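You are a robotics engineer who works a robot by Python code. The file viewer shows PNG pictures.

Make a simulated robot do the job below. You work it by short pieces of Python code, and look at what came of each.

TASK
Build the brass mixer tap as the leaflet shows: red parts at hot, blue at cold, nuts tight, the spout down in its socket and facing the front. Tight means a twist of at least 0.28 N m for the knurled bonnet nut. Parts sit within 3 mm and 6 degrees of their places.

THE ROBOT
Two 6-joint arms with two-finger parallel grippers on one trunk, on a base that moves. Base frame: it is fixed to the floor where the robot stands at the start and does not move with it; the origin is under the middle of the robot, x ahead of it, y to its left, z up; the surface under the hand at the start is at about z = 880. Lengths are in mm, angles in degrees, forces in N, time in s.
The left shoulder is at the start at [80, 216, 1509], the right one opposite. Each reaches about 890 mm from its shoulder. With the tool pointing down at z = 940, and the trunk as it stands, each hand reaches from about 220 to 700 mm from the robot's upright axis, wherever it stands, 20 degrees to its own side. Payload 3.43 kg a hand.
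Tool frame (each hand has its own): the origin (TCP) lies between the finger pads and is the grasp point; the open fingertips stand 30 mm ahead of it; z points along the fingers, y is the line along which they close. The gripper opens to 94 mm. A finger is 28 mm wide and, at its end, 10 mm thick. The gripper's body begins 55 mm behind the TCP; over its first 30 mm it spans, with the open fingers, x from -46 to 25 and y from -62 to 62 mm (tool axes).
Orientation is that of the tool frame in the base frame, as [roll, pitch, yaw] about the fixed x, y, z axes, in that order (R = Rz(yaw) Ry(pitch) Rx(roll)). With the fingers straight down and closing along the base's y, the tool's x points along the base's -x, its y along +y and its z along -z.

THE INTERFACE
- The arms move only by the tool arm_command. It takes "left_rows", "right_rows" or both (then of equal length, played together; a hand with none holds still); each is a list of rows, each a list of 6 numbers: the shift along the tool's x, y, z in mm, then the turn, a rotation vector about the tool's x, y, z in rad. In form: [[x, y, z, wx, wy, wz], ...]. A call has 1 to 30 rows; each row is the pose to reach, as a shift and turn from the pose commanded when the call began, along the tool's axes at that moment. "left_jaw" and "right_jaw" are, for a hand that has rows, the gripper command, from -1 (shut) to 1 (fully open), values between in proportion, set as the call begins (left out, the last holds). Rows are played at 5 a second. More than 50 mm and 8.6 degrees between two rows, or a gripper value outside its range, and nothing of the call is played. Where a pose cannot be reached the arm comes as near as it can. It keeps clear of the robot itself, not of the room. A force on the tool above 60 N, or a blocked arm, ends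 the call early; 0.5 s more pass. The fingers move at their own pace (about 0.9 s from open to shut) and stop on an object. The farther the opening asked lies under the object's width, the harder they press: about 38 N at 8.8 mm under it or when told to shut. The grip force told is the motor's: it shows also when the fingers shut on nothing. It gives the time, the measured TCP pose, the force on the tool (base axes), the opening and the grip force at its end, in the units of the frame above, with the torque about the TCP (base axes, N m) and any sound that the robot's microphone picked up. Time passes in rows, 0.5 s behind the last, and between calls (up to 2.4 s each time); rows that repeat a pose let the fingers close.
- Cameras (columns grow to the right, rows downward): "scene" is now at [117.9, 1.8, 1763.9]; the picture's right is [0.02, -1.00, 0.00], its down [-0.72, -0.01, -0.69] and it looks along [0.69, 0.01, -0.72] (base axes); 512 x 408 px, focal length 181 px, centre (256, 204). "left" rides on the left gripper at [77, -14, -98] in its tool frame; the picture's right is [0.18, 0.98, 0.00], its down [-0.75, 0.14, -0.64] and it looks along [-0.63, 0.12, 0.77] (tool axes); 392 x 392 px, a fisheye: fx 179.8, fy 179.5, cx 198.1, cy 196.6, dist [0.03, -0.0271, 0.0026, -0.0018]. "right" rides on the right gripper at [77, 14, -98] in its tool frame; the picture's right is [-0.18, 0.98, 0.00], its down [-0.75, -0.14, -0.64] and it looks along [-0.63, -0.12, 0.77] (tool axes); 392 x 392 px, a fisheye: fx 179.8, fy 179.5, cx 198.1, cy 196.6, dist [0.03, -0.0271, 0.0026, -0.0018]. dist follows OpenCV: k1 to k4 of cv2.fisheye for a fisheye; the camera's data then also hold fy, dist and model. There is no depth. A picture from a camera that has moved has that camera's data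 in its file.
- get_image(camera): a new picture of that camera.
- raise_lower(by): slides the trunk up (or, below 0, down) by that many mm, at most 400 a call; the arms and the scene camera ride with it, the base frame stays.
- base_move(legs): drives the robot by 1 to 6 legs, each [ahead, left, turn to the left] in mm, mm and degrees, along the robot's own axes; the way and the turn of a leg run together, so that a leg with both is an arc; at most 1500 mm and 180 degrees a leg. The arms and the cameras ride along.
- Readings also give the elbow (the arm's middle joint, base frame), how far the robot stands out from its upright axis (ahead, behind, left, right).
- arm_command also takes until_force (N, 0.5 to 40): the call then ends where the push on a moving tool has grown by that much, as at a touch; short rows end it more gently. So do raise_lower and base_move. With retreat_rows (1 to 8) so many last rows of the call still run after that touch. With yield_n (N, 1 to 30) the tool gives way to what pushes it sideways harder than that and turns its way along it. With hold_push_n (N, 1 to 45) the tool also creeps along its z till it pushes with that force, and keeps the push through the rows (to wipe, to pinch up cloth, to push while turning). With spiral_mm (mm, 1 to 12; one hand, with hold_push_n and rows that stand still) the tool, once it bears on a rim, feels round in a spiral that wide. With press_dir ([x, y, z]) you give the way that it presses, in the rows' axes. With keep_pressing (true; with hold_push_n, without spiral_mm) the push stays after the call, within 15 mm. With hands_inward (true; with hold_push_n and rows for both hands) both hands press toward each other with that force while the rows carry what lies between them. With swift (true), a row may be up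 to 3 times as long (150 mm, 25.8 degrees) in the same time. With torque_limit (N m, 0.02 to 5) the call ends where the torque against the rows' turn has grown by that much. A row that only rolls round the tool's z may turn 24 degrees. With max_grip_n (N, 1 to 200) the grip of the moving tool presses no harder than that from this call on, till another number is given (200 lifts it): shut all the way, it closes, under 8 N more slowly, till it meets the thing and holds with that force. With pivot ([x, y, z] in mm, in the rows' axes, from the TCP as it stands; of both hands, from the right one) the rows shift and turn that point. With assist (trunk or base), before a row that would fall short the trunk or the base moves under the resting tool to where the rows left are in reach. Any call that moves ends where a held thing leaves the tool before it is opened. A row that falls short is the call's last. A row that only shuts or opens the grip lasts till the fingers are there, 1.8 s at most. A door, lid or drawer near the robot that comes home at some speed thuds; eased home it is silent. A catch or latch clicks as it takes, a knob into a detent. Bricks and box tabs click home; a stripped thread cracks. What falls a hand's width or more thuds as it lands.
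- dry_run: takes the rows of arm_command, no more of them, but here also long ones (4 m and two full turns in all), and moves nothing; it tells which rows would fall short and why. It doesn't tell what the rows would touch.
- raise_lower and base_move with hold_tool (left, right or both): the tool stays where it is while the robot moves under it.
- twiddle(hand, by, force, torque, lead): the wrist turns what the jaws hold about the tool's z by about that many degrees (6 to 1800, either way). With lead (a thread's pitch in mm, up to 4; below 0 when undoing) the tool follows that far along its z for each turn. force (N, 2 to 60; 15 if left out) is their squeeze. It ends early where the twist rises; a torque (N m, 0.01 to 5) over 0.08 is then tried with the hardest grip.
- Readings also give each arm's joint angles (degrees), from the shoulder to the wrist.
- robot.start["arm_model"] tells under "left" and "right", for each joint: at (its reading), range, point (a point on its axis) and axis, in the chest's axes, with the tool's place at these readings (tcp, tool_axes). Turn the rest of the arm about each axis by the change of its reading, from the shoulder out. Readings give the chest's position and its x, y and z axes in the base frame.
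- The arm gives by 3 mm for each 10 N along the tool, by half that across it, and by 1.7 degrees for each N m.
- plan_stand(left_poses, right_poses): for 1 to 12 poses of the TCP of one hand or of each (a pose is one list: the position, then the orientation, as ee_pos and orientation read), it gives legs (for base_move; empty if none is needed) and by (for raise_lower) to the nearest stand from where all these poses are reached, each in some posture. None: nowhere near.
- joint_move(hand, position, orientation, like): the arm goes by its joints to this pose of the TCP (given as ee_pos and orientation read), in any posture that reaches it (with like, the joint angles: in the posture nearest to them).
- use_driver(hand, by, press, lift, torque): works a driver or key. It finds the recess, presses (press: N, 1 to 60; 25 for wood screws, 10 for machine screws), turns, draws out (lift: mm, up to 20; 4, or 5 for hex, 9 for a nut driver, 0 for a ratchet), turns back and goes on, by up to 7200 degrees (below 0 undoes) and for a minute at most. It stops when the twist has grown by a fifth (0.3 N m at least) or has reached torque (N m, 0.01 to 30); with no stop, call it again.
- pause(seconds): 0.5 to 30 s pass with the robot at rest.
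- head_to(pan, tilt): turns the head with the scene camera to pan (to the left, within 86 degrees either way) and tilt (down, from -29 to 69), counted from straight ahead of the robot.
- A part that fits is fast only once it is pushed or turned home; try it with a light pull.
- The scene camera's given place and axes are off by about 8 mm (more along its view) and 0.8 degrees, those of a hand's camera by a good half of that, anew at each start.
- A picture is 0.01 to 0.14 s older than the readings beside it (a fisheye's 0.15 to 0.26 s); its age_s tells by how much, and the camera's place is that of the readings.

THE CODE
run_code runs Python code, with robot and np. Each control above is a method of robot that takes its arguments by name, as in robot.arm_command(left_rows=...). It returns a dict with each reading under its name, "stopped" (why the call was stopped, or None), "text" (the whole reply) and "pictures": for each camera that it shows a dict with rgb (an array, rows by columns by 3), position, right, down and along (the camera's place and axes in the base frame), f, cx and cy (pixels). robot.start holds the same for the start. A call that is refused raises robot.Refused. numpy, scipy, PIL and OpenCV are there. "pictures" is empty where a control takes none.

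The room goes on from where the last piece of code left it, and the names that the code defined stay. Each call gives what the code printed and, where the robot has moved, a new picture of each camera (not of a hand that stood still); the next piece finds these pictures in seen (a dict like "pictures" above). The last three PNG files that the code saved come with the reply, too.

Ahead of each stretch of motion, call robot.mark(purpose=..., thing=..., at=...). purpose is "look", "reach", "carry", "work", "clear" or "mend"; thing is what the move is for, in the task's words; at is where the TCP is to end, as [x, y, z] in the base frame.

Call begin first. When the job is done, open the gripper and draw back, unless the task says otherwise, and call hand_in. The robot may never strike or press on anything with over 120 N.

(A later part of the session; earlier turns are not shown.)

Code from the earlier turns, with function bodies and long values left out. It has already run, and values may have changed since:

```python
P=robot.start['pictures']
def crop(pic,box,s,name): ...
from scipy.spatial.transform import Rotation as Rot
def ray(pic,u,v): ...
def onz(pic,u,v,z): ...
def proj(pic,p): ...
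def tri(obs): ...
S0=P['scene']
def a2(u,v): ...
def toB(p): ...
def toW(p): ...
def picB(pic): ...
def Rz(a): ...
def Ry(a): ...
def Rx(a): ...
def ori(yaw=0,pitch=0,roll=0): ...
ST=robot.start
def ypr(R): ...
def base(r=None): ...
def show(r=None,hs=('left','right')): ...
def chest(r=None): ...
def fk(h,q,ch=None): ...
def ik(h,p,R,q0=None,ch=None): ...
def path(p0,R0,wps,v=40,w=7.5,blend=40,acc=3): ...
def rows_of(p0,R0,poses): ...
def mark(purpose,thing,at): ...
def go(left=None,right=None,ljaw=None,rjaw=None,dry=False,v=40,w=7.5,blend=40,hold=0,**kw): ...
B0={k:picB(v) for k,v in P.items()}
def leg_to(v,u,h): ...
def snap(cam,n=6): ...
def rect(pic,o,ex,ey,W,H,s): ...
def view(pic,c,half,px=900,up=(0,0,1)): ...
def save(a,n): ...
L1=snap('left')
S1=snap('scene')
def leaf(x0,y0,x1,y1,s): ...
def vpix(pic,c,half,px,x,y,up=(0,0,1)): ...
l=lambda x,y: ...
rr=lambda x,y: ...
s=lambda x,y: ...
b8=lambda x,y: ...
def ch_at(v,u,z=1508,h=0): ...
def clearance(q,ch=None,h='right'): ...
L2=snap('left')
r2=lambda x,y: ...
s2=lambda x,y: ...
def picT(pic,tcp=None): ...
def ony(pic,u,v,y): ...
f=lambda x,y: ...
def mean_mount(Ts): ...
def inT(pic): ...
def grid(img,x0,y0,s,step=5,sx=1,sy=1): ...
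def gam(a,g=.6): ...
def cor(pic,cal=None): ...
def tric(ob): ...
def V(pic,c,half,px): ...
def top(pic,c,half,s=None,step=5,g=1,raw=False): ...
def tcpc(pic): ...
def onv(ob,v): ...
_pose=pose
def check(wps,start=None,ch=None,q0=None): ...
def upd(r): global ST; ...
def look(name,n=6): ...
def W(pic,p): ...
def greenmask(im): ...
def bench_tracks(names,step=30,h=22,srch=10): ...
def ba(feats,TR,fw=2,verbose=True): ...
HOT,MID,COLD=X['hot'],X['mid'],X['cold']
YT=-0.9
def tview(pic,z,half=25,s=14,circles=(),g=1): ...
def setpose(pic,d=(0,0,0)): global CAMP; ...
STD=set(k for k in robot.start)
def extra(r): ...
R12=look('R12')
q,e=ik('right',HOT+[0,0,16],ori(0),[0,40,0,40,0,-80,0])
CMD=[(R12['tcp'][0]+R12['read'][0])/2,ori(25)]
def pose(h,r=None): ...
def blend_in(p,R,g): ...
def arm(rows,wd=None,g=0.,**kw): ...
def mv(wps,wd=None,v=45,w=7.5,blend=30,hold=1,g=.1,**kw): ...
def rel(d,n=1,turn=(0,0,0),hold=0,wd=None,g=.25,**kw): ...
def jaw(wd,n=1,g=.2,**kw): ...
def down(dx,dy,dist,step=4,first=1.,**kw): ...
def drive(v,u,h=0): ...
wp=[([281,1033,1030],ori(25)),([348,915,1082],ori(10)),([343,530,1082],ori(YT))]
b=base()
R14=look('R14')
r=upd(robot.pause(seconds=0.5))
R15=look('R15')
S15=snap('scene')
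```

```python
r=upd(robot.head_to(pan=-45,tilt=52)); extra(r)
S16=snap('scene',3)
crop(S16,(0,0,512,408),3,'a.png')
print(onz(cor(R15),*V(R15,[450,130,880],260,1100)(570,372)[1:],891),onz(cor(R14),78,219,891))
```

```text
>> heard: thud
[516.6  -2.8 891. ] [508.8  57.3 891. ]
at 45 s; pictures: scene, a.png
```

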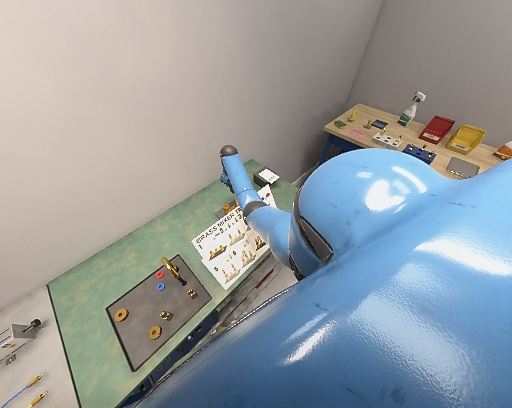

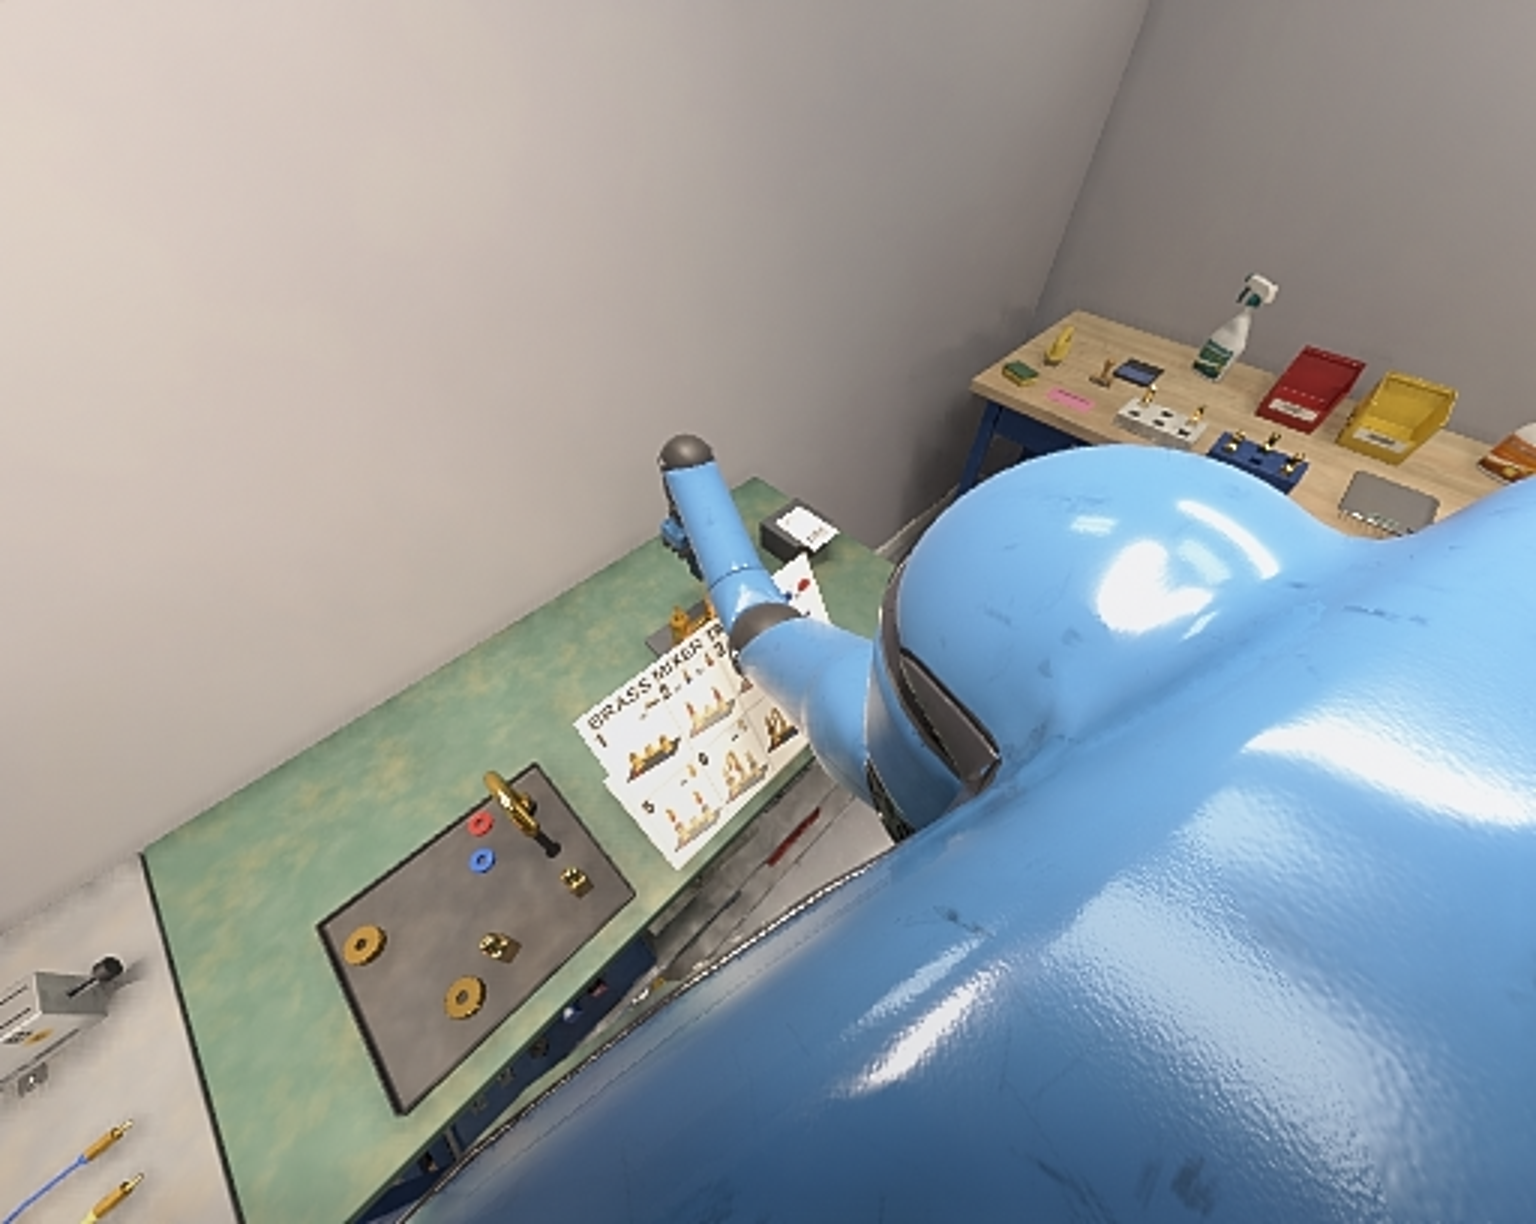

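```python
print([onz(S16,x/3,y/3,880) for x,y in((972,388),(1095,447),(1081,310))])
print('leg foot',onz(S1,419,268,0),onz(S15,290+1075/7,190+750/7,0),'wall foot',onz(S1,400,252,0),onz(S15,290+1000/7,190+585/7,0))
print(tri([(S16,972/3,388/3),(S1,484,203)]))
print('side bench shelf',onz(S1,437,259,200),onz(S1,510,365,200))
crop(S1,(380,180,512,400),5,'a.png')
print(ST['stands out'])
```

```text
[array([ 469.9, -731.2,  880. ]), array([  72.9, -705.3,  880. ]), array([  479.4, -1478.5,   880. ])]
leg foot [ 398.3 -836.8    0. ] [ 387.1 -823.     0. ] wall foot [ 572.4 -735.9   -0. ] [ 603.2 -867.1   -0. ]
(array([ 508.8, -822.3,  829.9]), [0.18, 0.32])
side bench shelf [ 396.7 -871.   200. ] [-338.8 -864.7  200. ]
[668.0, 403.0, 627.0, 491.0]
at 45 s; pictures: a.png
```

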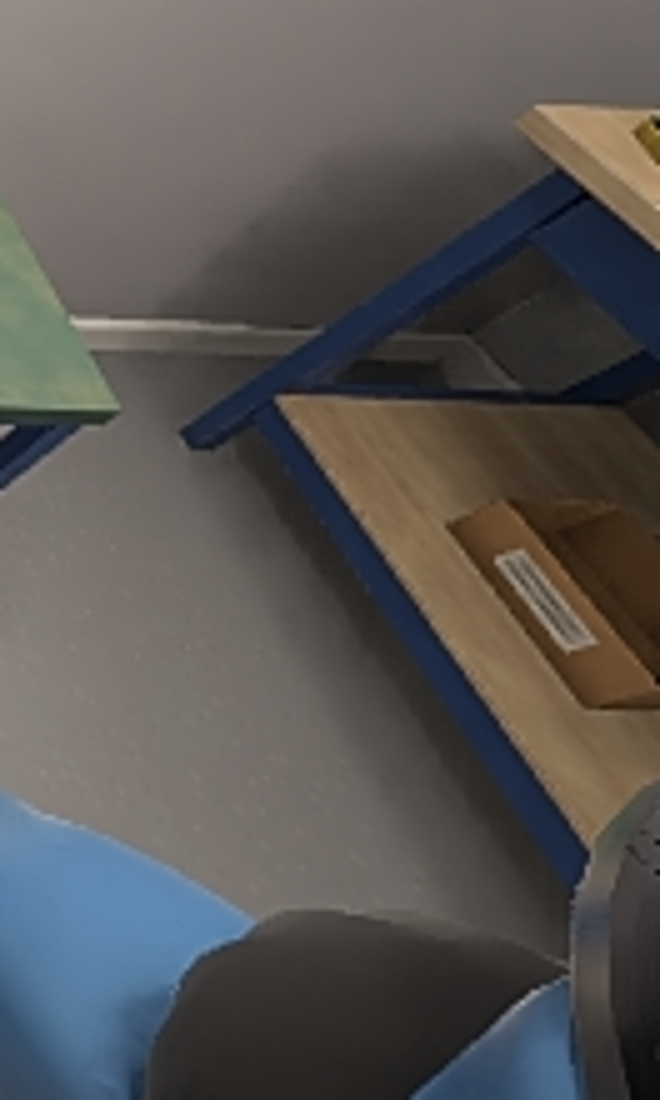

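```python
mark('mend','blue cartridge',[70,-540,1205])
blend_in(*_pose('right'),1.)
b=base(); bp=np.array([b[0],b[1],0])
wr=[([345,440,1205],ori(0,25)),(bp+[520,-216,1205],ori(0,35))]
wl=[(bp+[500,220,1205],ori(0,38))]
check(wr); go(left=wl,right=wr,dry=True)
go(left=wl,right=wr,rjaw=60); blend_in(*_pose('right'),1.)
drive(-470,-320,0)
r=upd(robot.head_to(pan=0,tilt=58)); extra(r)
S17=snap('scene'); R17=look('R17'); L17=snap('left')
save(top(S17,[100,-400,10],700,.8,100,.7,raw=True),'a.png')
crop(S17,(156,120,356,300),6,'b.png')
```

```text
rows 12 min clearance 70.8 at end 155.5 ik err 0.0 wrist min -107.0 elbow min 66.0 roll -22.0 -0.0
12 every row is in reach
t 48.3 stopped None base [-280.7  861.4   -0.1] chest z 1508.9
left [ 216.9 1081.9 1205.8] [ 0.1 38.2  0.2] F [-0.   0.4 -0.6] T [-0.0, 0.01, -0.01] w 93.9 0.0 q [0.9, 2.9, 0.0, 137.1, 0.3, -101.8, -0.5]
right [ 241.8  645.2 1204. ] [-0.2 34.7 -0.4] F [ 0.6 -0.2 -0.2] T [-0.0, 0.01, -0.01] w 60.4 0.0 q [-0.3, 8.1, 0.0, 131.4, -0.5, -104.8, 0.1]
   read-cmd [ 0.3  1.3 -0.2]
t 55.3 stopped None base [-460.7 -260.4    0.1] chest z 1507.8
right [  58.5 -477.2 1202.5] [ 0.1 34.7 -0.2] F [-0.4 -0.   0. ] T [0.0, -0.01, 0.03] w 60.4 0.0 q [-0.2, 8.1, 0.0, 131.4, -0.4, -104.8, 0.1]
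R17 tcp by camera [  56.5 -476.8 1203.8] [-0.  34.8 -0.2] reading-cam in tool [-2.2  0.6  0.9]
at 57 s; pictures: scene, right, left, a.png, b.png
```

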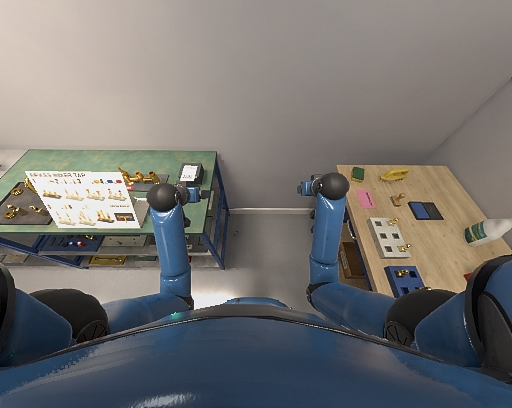

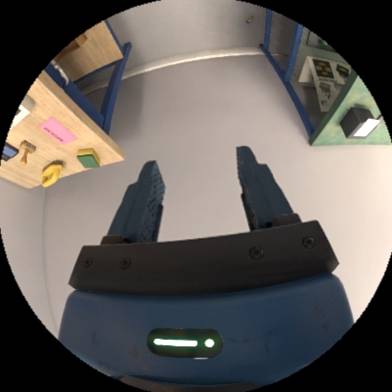

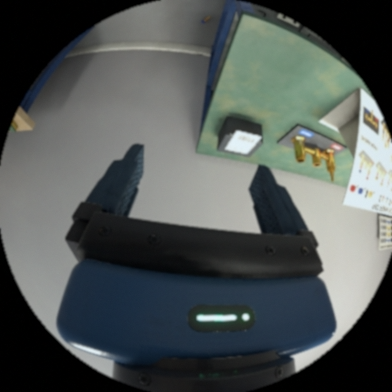

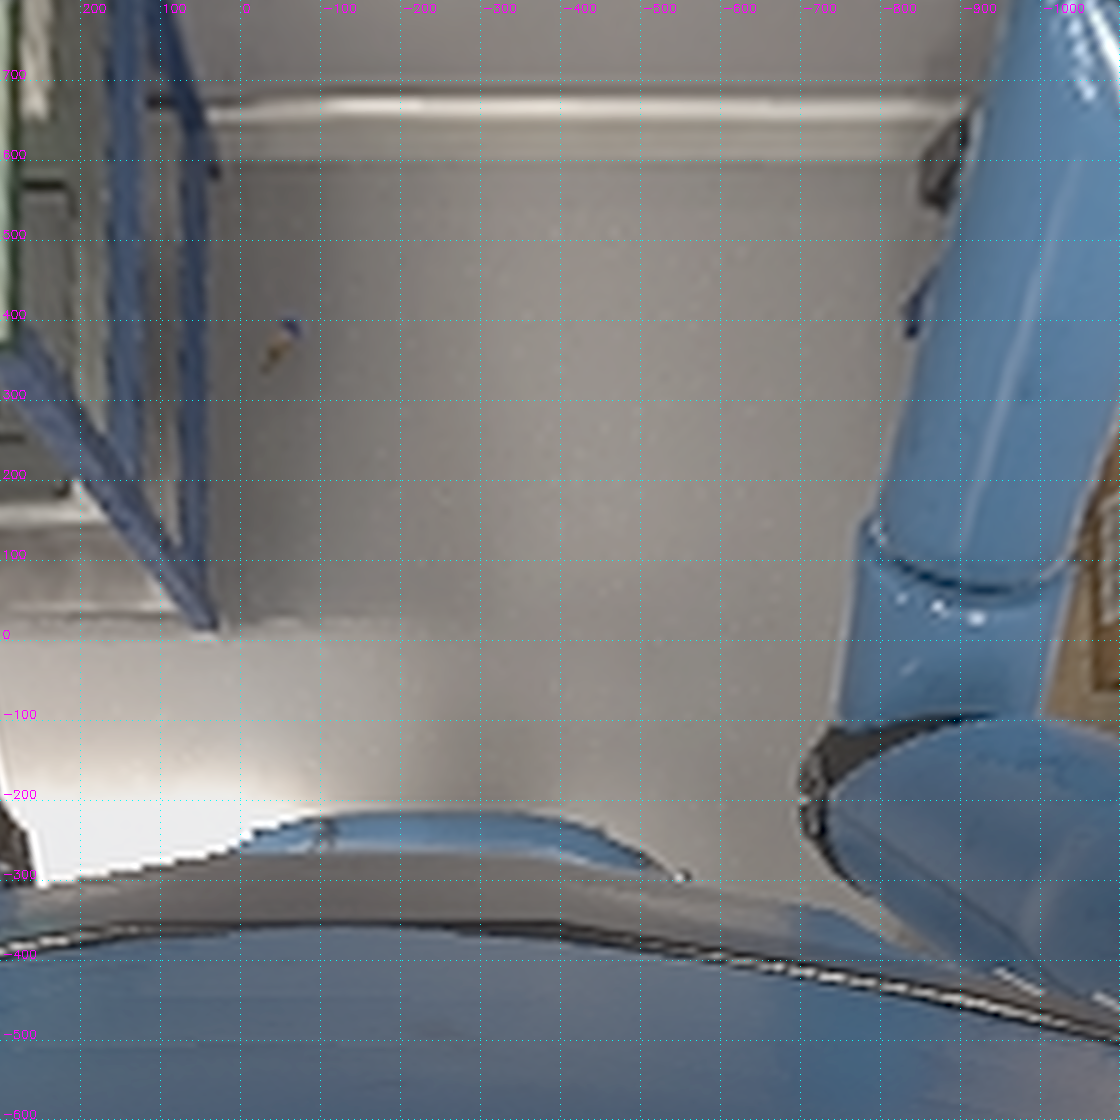

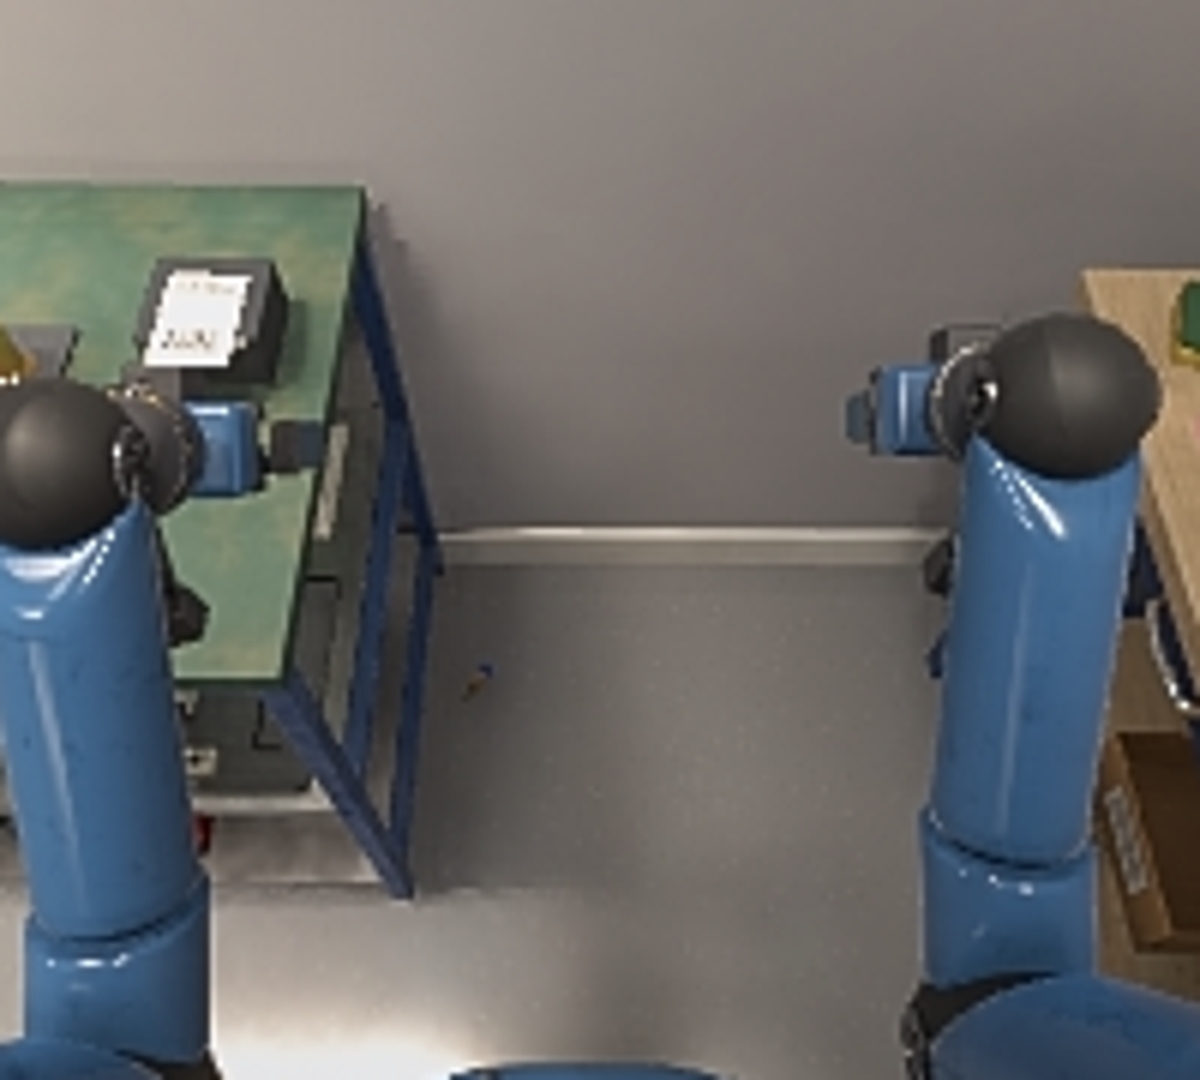

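```python
C17=cor(R17)
print('side corner',tri([(C17,123.5,159),(S17,156+1082/6,120+270/6)]),onz(C17,123.5,159,850),onz(C17,40,73,850))
print('bench corner',tri([(C17,311,144.5),(S17,156+364/6,120+186/6)]),onz(C17,311,144.5,880))
print('cart',onz(C17,250,20,11),'rear leg',onz(C17,261,46,0),'L',onz(L17,204,18,11))
print('side bench edge',[onz(S17,u,v,850) for u,v in((337,165),(372,285))],ST['stands out'])
TLs=[picT(B0['left'],_pose('left',robot.start)),picT(L1),picT(L2),picT(L17)]
MPL,MRL=mean_mount(TLs); print(MPL)
def inTL(pic):
    q=dict(pic); q['position']=MPL; q['right'],q['down'],q['along']=MRL.T; return q
save(np.vstack([grid(gam(rect(inTL(p),[25,-70,30],[0,1,0],[-1,0,0],140,55,10)),-70,25,10,5,1,-1) for p in(L1,L17)]),'a.png')
save(view(C17,[330,-20,300],480,1000),'b.png')
```

```text
side corner (array([ 431.6, -760. ,  933.5]), [2.09, 1.26]) [ 560.1 -849.2  850. ] [  37.5 -827.6  850. ]
bench corner (array([652.7,  19.8, 855.3]), [0.94, 0.65]) [614.4 -10.5 880. ]
cart [391.1 -74.3  11. ] rear leg [622.6  17.6   0. ] L [389.  -84.6  11. ]
side bench edge [array([ 517. , -808.8,  850. ]), array([-232.3, -792.2,  850. ])] [548.0, 381.0, 362.0, 336.0]
[ 77.2 -14.1 -97.3]
at 57 s; pictures: a.png, b.png
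```

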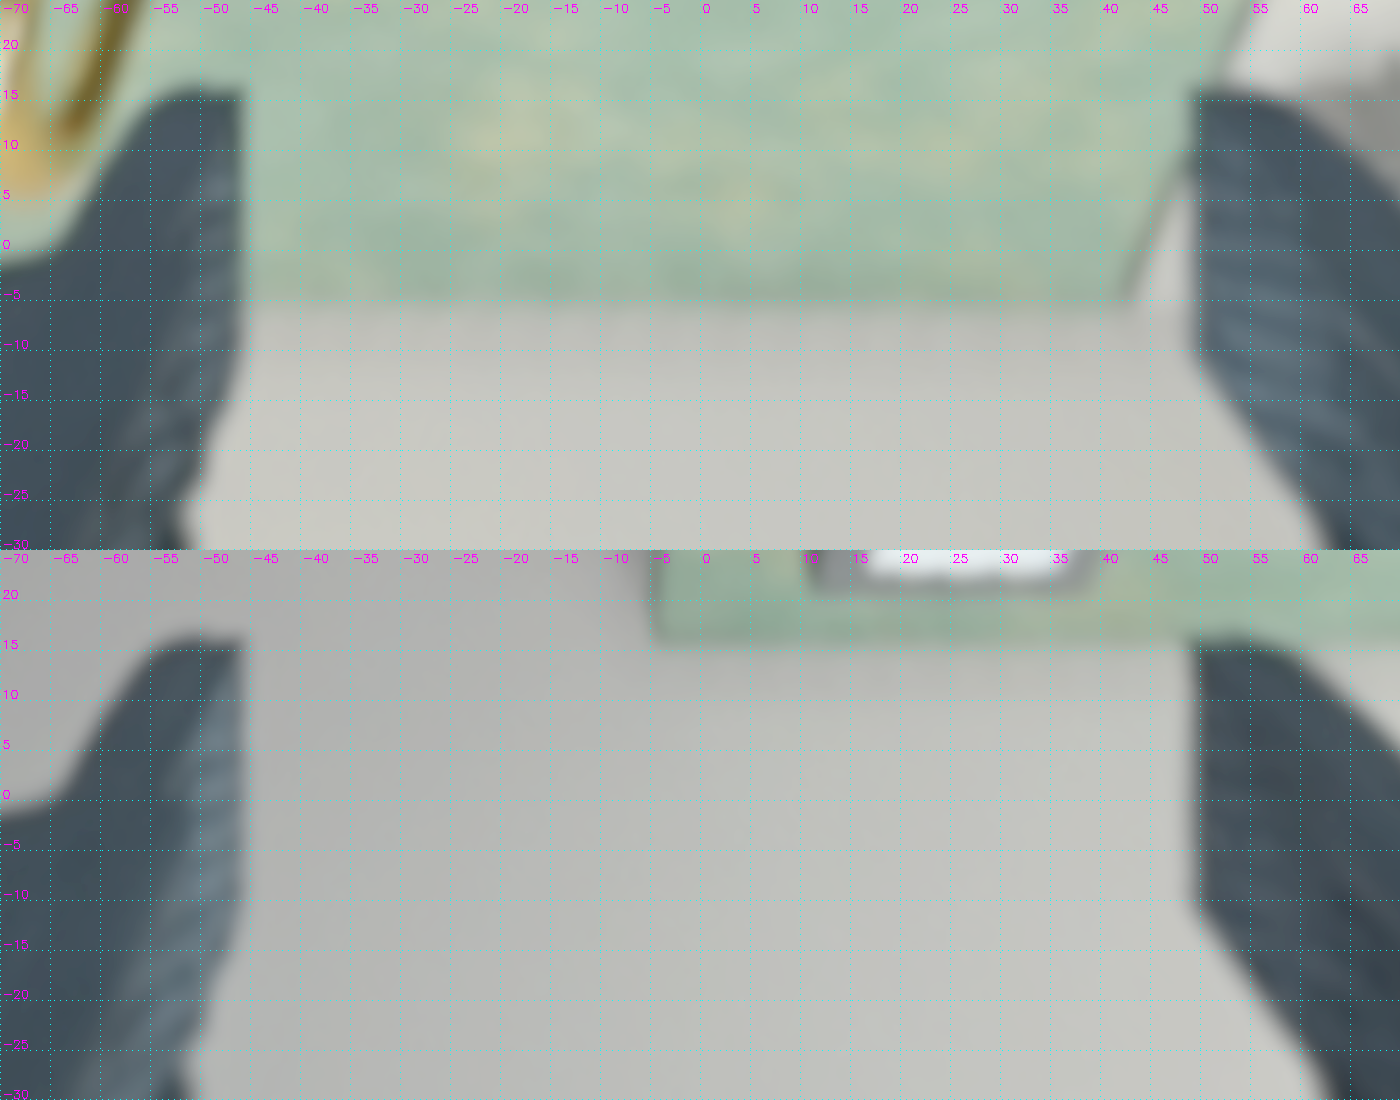

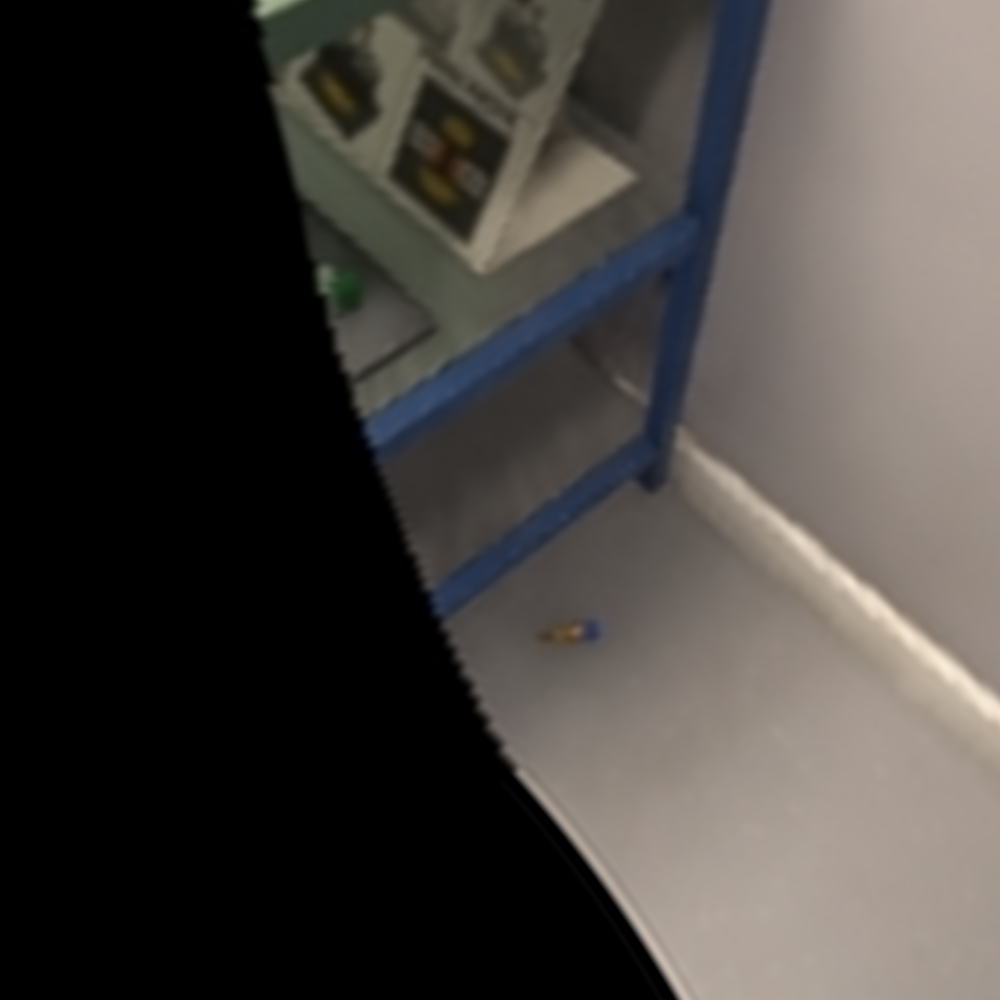

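```python
CALL=np.array([-1.4,-1.9,-1.7])
def corL(pic):
    M=np.c_[pic['right'],pic['down'],pic['along']]; q=dict(pic); q['position']=pic['position']+M@MRL.T@CALL; return q
def tcpL(pic):
    M=np.c_[pic['right'],pic['down'],pic['along']]; Rt=M@MRL.T; return pic['position']-Rt@MPL,Rt
mark('mend','blue cartridge',[400,-85,33])
b=base(); bp=np.array([b[0],b[1],0])
wl=[(bp+[500,240,1075],ori(-25,8))]; wr=[(bp+[580,-200,1240],ori(0,35))]
go(left=wl,right=wr,dry=True)
go(left=wl,right=wr,ljaw=50); blend_in(*_pose('right'),1.)
drive(-125,-405,0); show()
S18=snap('scene'); L18=snap('left')
save(top(S18,[200,-400,10],600,.9,100,.7,raw=True),'a.png'); print(ST['stands out'])
```

```text
8 every row is in reach
t 58.8 stopped None base [-460.6 -260.     0.1] chest z 1507.6
left [  39.   -21.  1073.3] [-24.7   8.3  -0.1] F [-1.1 -0.8 -0.5] T [0.01, -0.01, 0.0] w 49.7 0.1 q [5.1, 10.1, 0.0, 108.4, 4.5, -111.2, -28.3]
right [ 121.2 -457.9 1242.7] [-0.3 35.2  0.2] F [ 0.6  0.1 -0.3] T [-0.02, 0.03, -0.01] w 60.4 0.1 q [-2.7, 20.3, 0.0, 122.1, -1.6, -107.4, 2.0]
   read-cmd [-2.2 -0.4 -1.4]
t 62.6 stopped None base [-133.2 -410.4   -0.3] chest z 1508.9
right [ 447.9 -609.7 1243.3] [-0.5 35.1  0.2] F [-0.6 -0.3  0.4] T [0.05, -0.0, -0.01] w 60.4 0.0 q [-2.7, 20.3, 0.0, 122.1, -1.6, -107.4, 2.0]
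t 62.6 stopped None base [-133.2 -410.4   -0.3] chest z 1508.9
left [ 371.3 -172.1 1073.7] [-25.6   8.4  -0.1] F [-0.1 -0.9  0.4] T [-0.01, -0.01, -0.01] w 49.7 0.0 q [5.1, 10.1, 0.0, 108.2, 4.5, -111.1, -28.7]
right [ 447.9 -609.7 1243.3] [-0.5 35.1  0.2] F [-0.6 -0.3  0.4] T [0.05, -0.0, -0.01] w 60.4 0.0 q [-2.7, 20.3, 0.0, 122.1, -1.6, -107.4, 2.0]
[609.0, 373.0, 343.0, 352.0]
at 63 s; pictures: scene, right, left, a.png
```

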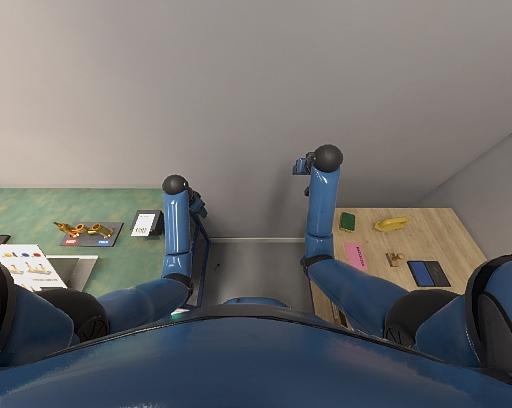

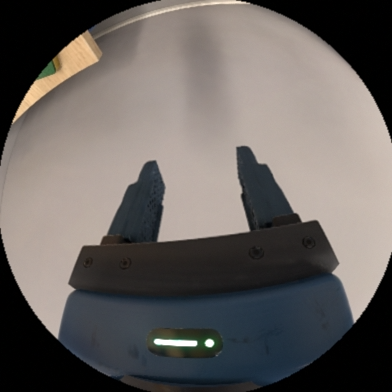

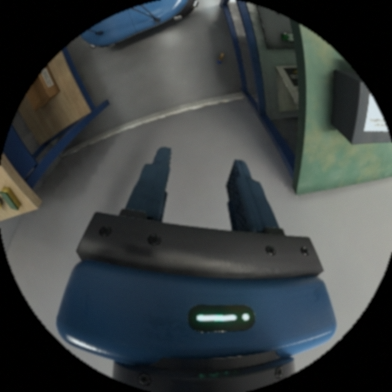

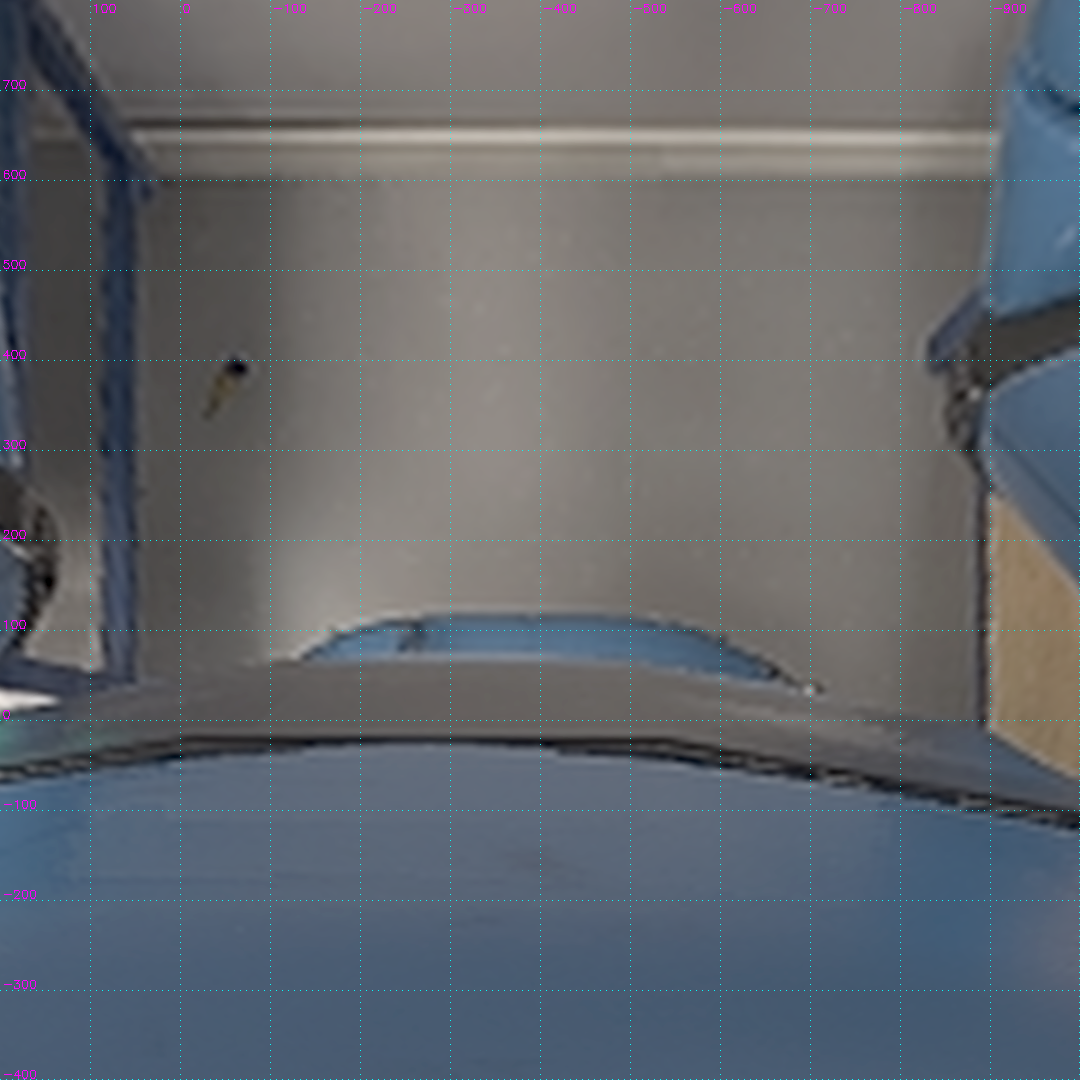

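```python
R18=snap('right')
print('side corner',tri([(C17,123.5,159),(cor(R18),103,54),(corL(L18),41,202)]))
print('base top',tri([(S0,700/2.5,932/2.5),(P['right'],582/3,4/3)]),tri([(S0,591/2.5,888/2.5),(P['right'],765/3,28/3),(P['left'],566/3,35/3)]))
print(onz(corL(L18),221,57,11),onz(corL(L18),244,93,0),onz(corL(L18),296,192,880))
print([p.round() for p in fk('left',ST['left_joint angles'])[2]])
```

```text
side corner (array([ 489. , -795.7,  882.8]), [3.83, 3.16, 2.31])
base top (array([ 132.1, -151.5,  245.4]), [1.16, 1.37]) (array([213.5, 119.5, 266.2]), [1.59, 1.06, 2.54])
[384.8 -71.5  11. ] [645.4  23.2   0. ] [625.6  -0.3 880. ]
[array([ -52., -194., 1611.]), array([ -52., -194., 1509.]), array([ -33., -192., 1402.]), array([  48., -185., 1159.]), array([ 155., -176., 1175.]), array([ 344., -159., 1277.]), array([ 353., -164., 1208.])]
at 63 s; pictures: none, as the robot has not moved
```

```python
for k in range(2):
    r=upd(robot.raise_lower(by=-400)); show(); extra(r)
    if r['stopped']: break
L19=snap('left'); R19=snap('right'); S19=snap('scene')
save(top(corL(L19),[385,-70,11.5],120,4,10,.7,raw=True),'a.png')
save(view(cor(R19),[380,-100,150],300,900),'b.png')
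```

```text
t 68.0 stopped None base [-133.  -410.6   -0.3] chest z 1108.0
left [ 372.  -174.4  674.4] [-25.6   8.3  -0.1] F [-0.2 -0.2  0. ] T [0.0, -0.03, 0.02] w 49.7 0.1 q [5.1, 10.2, 0.0, 108.2, 4.5, -111.2, -28.7]
right [ 448.6 -610.4  843.9] [-0.5 35.1  0.2] F [0.1 0.3 0.5] T [0.01, -0.01, 0.02] w 60.4 0.1 q [-2.7, 20.4, 0.0, 122.1, -1.6, -107.5, 2.0]
t 73.3 stopped None base [-133.  -410.6   -0.3] chest z 707.8
left [ 373.5 -174.4  273.3] [-25.6   8.3  -0.1] F [-0.5 -0.1 -0.2] T [0.01, 0.01, 0.01] w 49.7 0.0 q [5.1, 10.2, 0.0, 108.3, 4.5, -111.2, -28.7]
right [ 448.6 -609.5  444.1] [-0.5 35.1  0.2] F [-1.   0.5 -0.2] T [-0.03, -0.01, -0.03] w 60.4 0.1 q [-2.7, 20.4, 0.0, 122.2, -1.6, -107.6, 2.0]
at 73 s; pictures: scene, right, left, a.png, b.png
```

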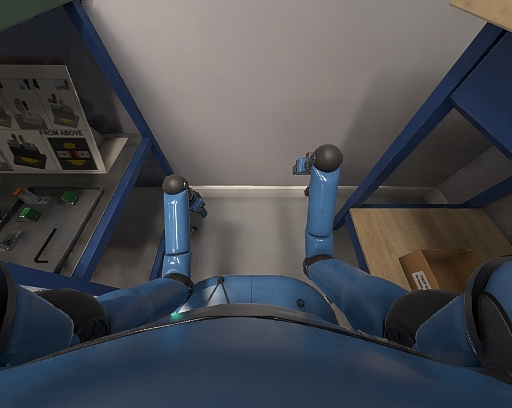

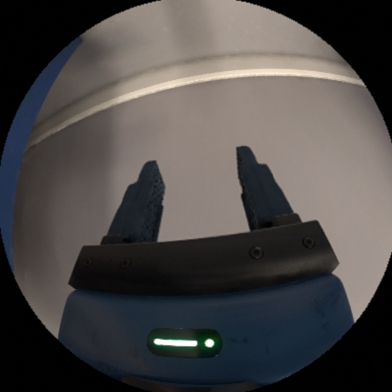

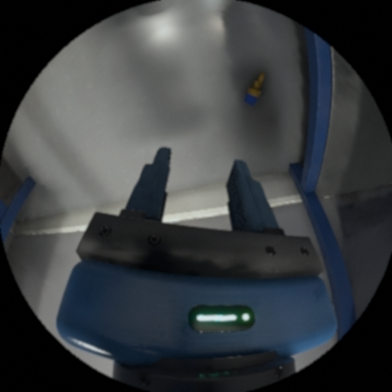

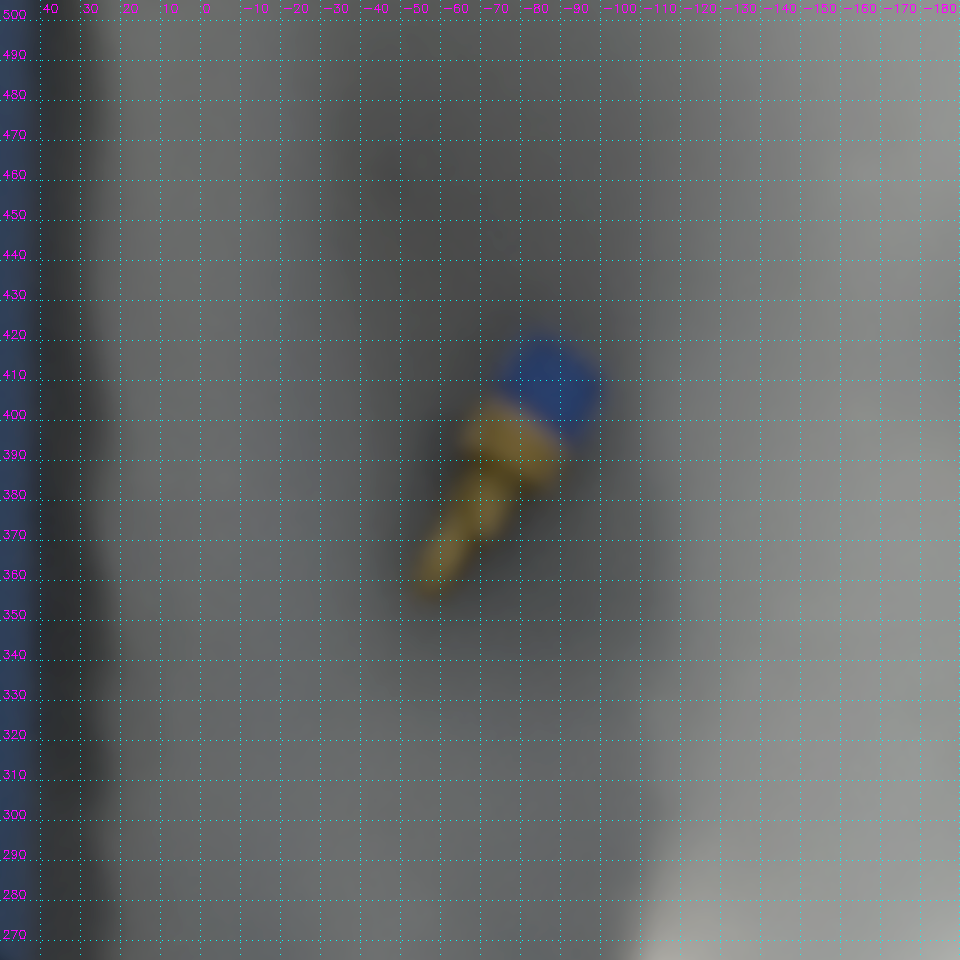

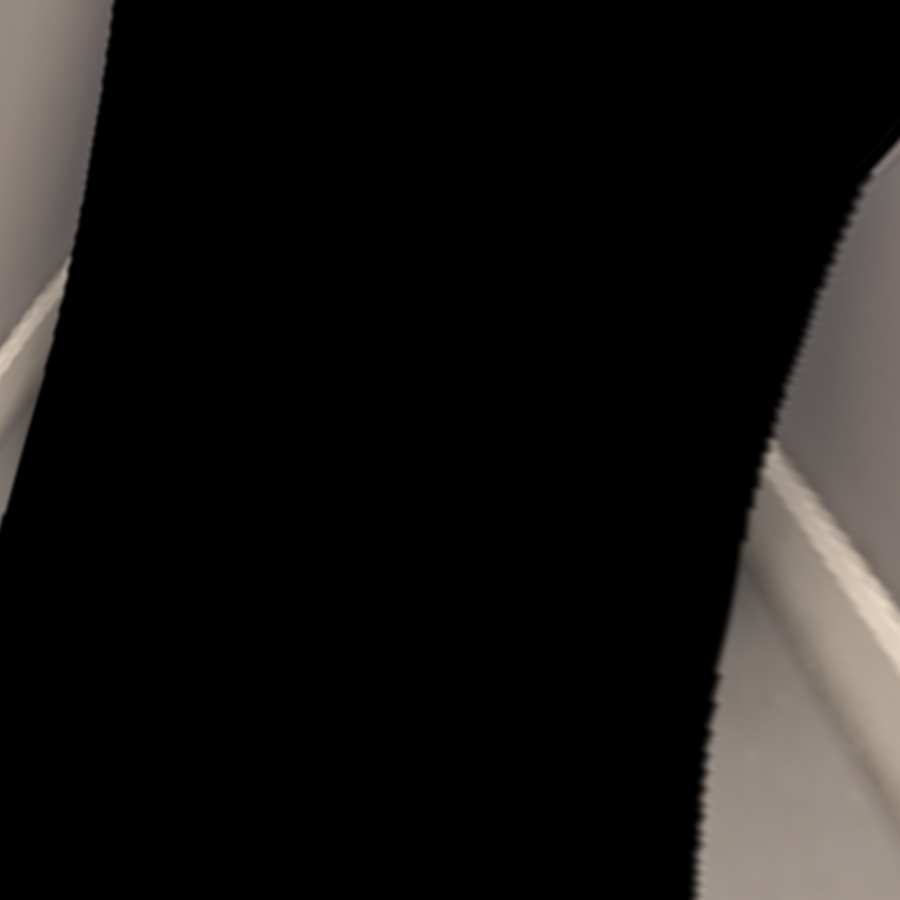

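```python
wl=[([403,-90,130],ori(-31.4)),([403.5,-84.2,85],ori(-31.4))]
go(left=wl+[([403.5,-84.2,33],ori(-31.4))],dry=True)
go(left=wl,ljaw=44,v=35,hold=2)
L20=snap('left'); print(tcpL(L20)[0])
def tviewL(pic,z,half=45,s=9,g=.7):
    q=inTL(pic); q['position']=MPL+CALL
    return grid(gam(rect(q,[-half,half,z],[0,-1,0],[1,0,0],2*half,2*half,s),g),half,-half,s,5,-1,1)
save(tviewL(L20,tcpL(L20)[0][2]-11.5,60,8),'a.png')
```

```text
9 every row is in reach
t 75.8 stopped None base [-133.  -410.6   -0.3] chest z 708.0
left [399.9 -82.4  87.2] [-31.5   0.3   0.3] F [ 0.2 -0.4 -0.1] T [-0.01, 0.02, 0.01] w 43.9 0.0 q [14.2, 19.4, 0.0, 61.6, 0.0, -80.6, -45.6]
[399.6 -83.1  88. ]
at 76 s; pictures: scene, left, a.png
```

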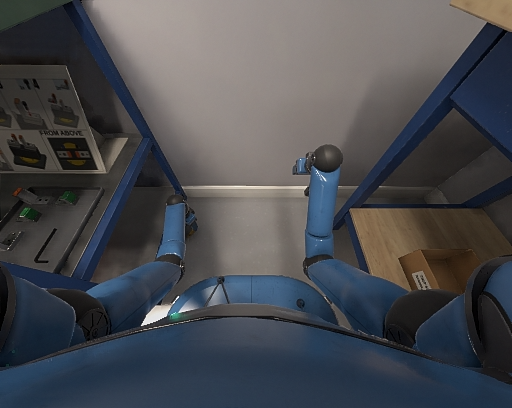

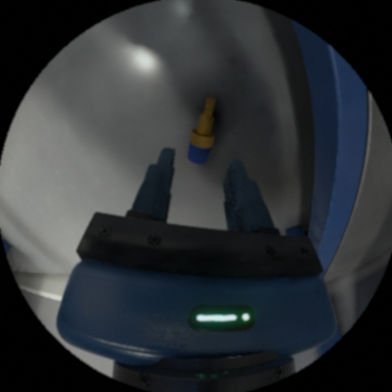

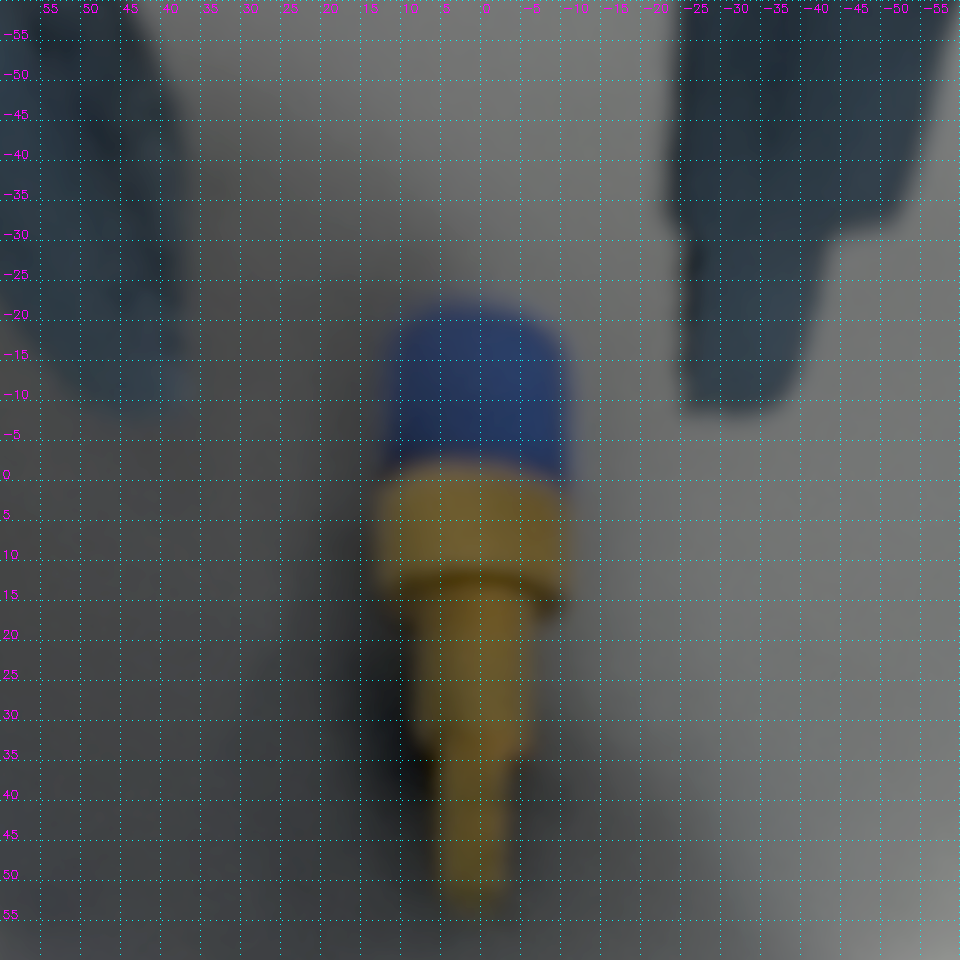

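```python
r=upd(robot.arm_command(left_rows=[[1.,0.7,float(z),0,0,0] for z in np.linspace(6,52,9)],until_force=6)); show(r,['left']); extra(r)
L21=snap('left'); print(tcpL(L21)[0])
save(tviewL(L21,tcpL(L21)[0][2]-11.5,60,8),'a.png')
```

```text
t 78.3 stopped None base [-133.  -410.6   -0.3] chest z 708.0
left [401.6 -80.8  32.3] [-31.5   0.3   0.3] F [ 0.1  0.1 -0.1] T [-0.01, -0.02, -0.01] w 43.9 0.0 q [14.3, 25.1, 0.0, 41.8, 0.0, -66.6, -45.6]
   >> left joints allow a turn about the tool's z of: [120.0, -210.0]
[400.8 -82.   33.1]
at 78 s; pictures: scene, left, a.png
```

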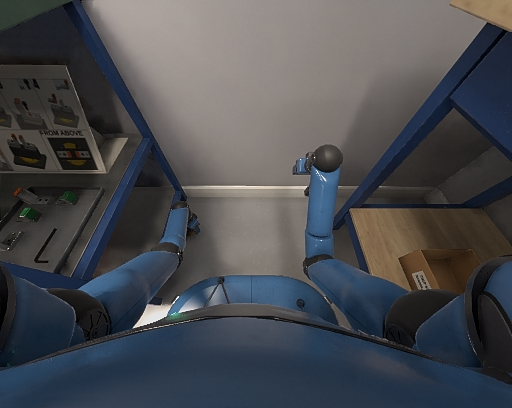

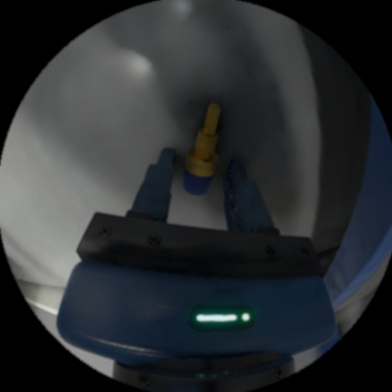

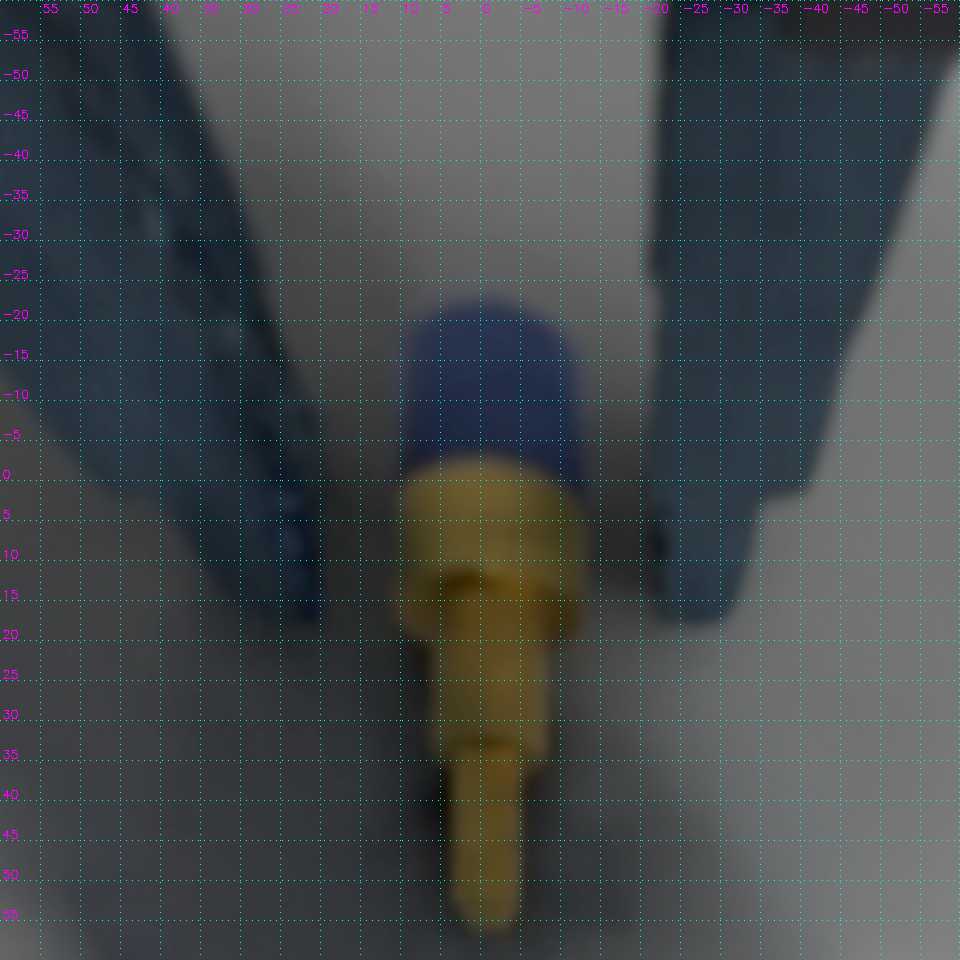

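```python
STD.add("left joints allow a turn about the tool's z of")
r=upd(robot.arm_command(left_rows=[[0]*6],left_jaw=-1)); show(r,['left']); extra(r)
assert 18<r['left_grip_width']<26
go(left=[([400,-90,130],ori(-31.4)),([373,-180,275],ori(-25,8))],v=35); extra(ST)
L22=snap('left')
save(tviewL(L22,21.5,60,8),'a.png')
```

```text
t 79.2 stopped None base [-133.1 -410.5   -0.3] chest z 708.0
left [402.  -80.8  32.8] [-31.5  -0.1  -0.1] F [-1.1  0.9  0.8] T [-0.02, 0.01, -0.01] w 22.7 38.1 q [14.2, 25.6, 0.0, 41.1, -0.1, -66.8, -45.5]
   >> left_mean force: [0.1, 0.17, 0.84]
   >> right_mean force: [0.09, -0.1, -0.34]
t 81.8 stopped None base [-133.  -410.6   -0.3] chest z 708.0
left [ 372.9 -182.1  275.2] [-24.7   8.2   0.2] F [ 0.1 -0.1 -0.1] T [-0.01, -0.01, 0.01] w 22.7 38.2 q [3.8, 10.2, 0.0, 108.3, 4.1, -111.2, -26.5]
at 82 s; pictures: scene, left, a.png
```

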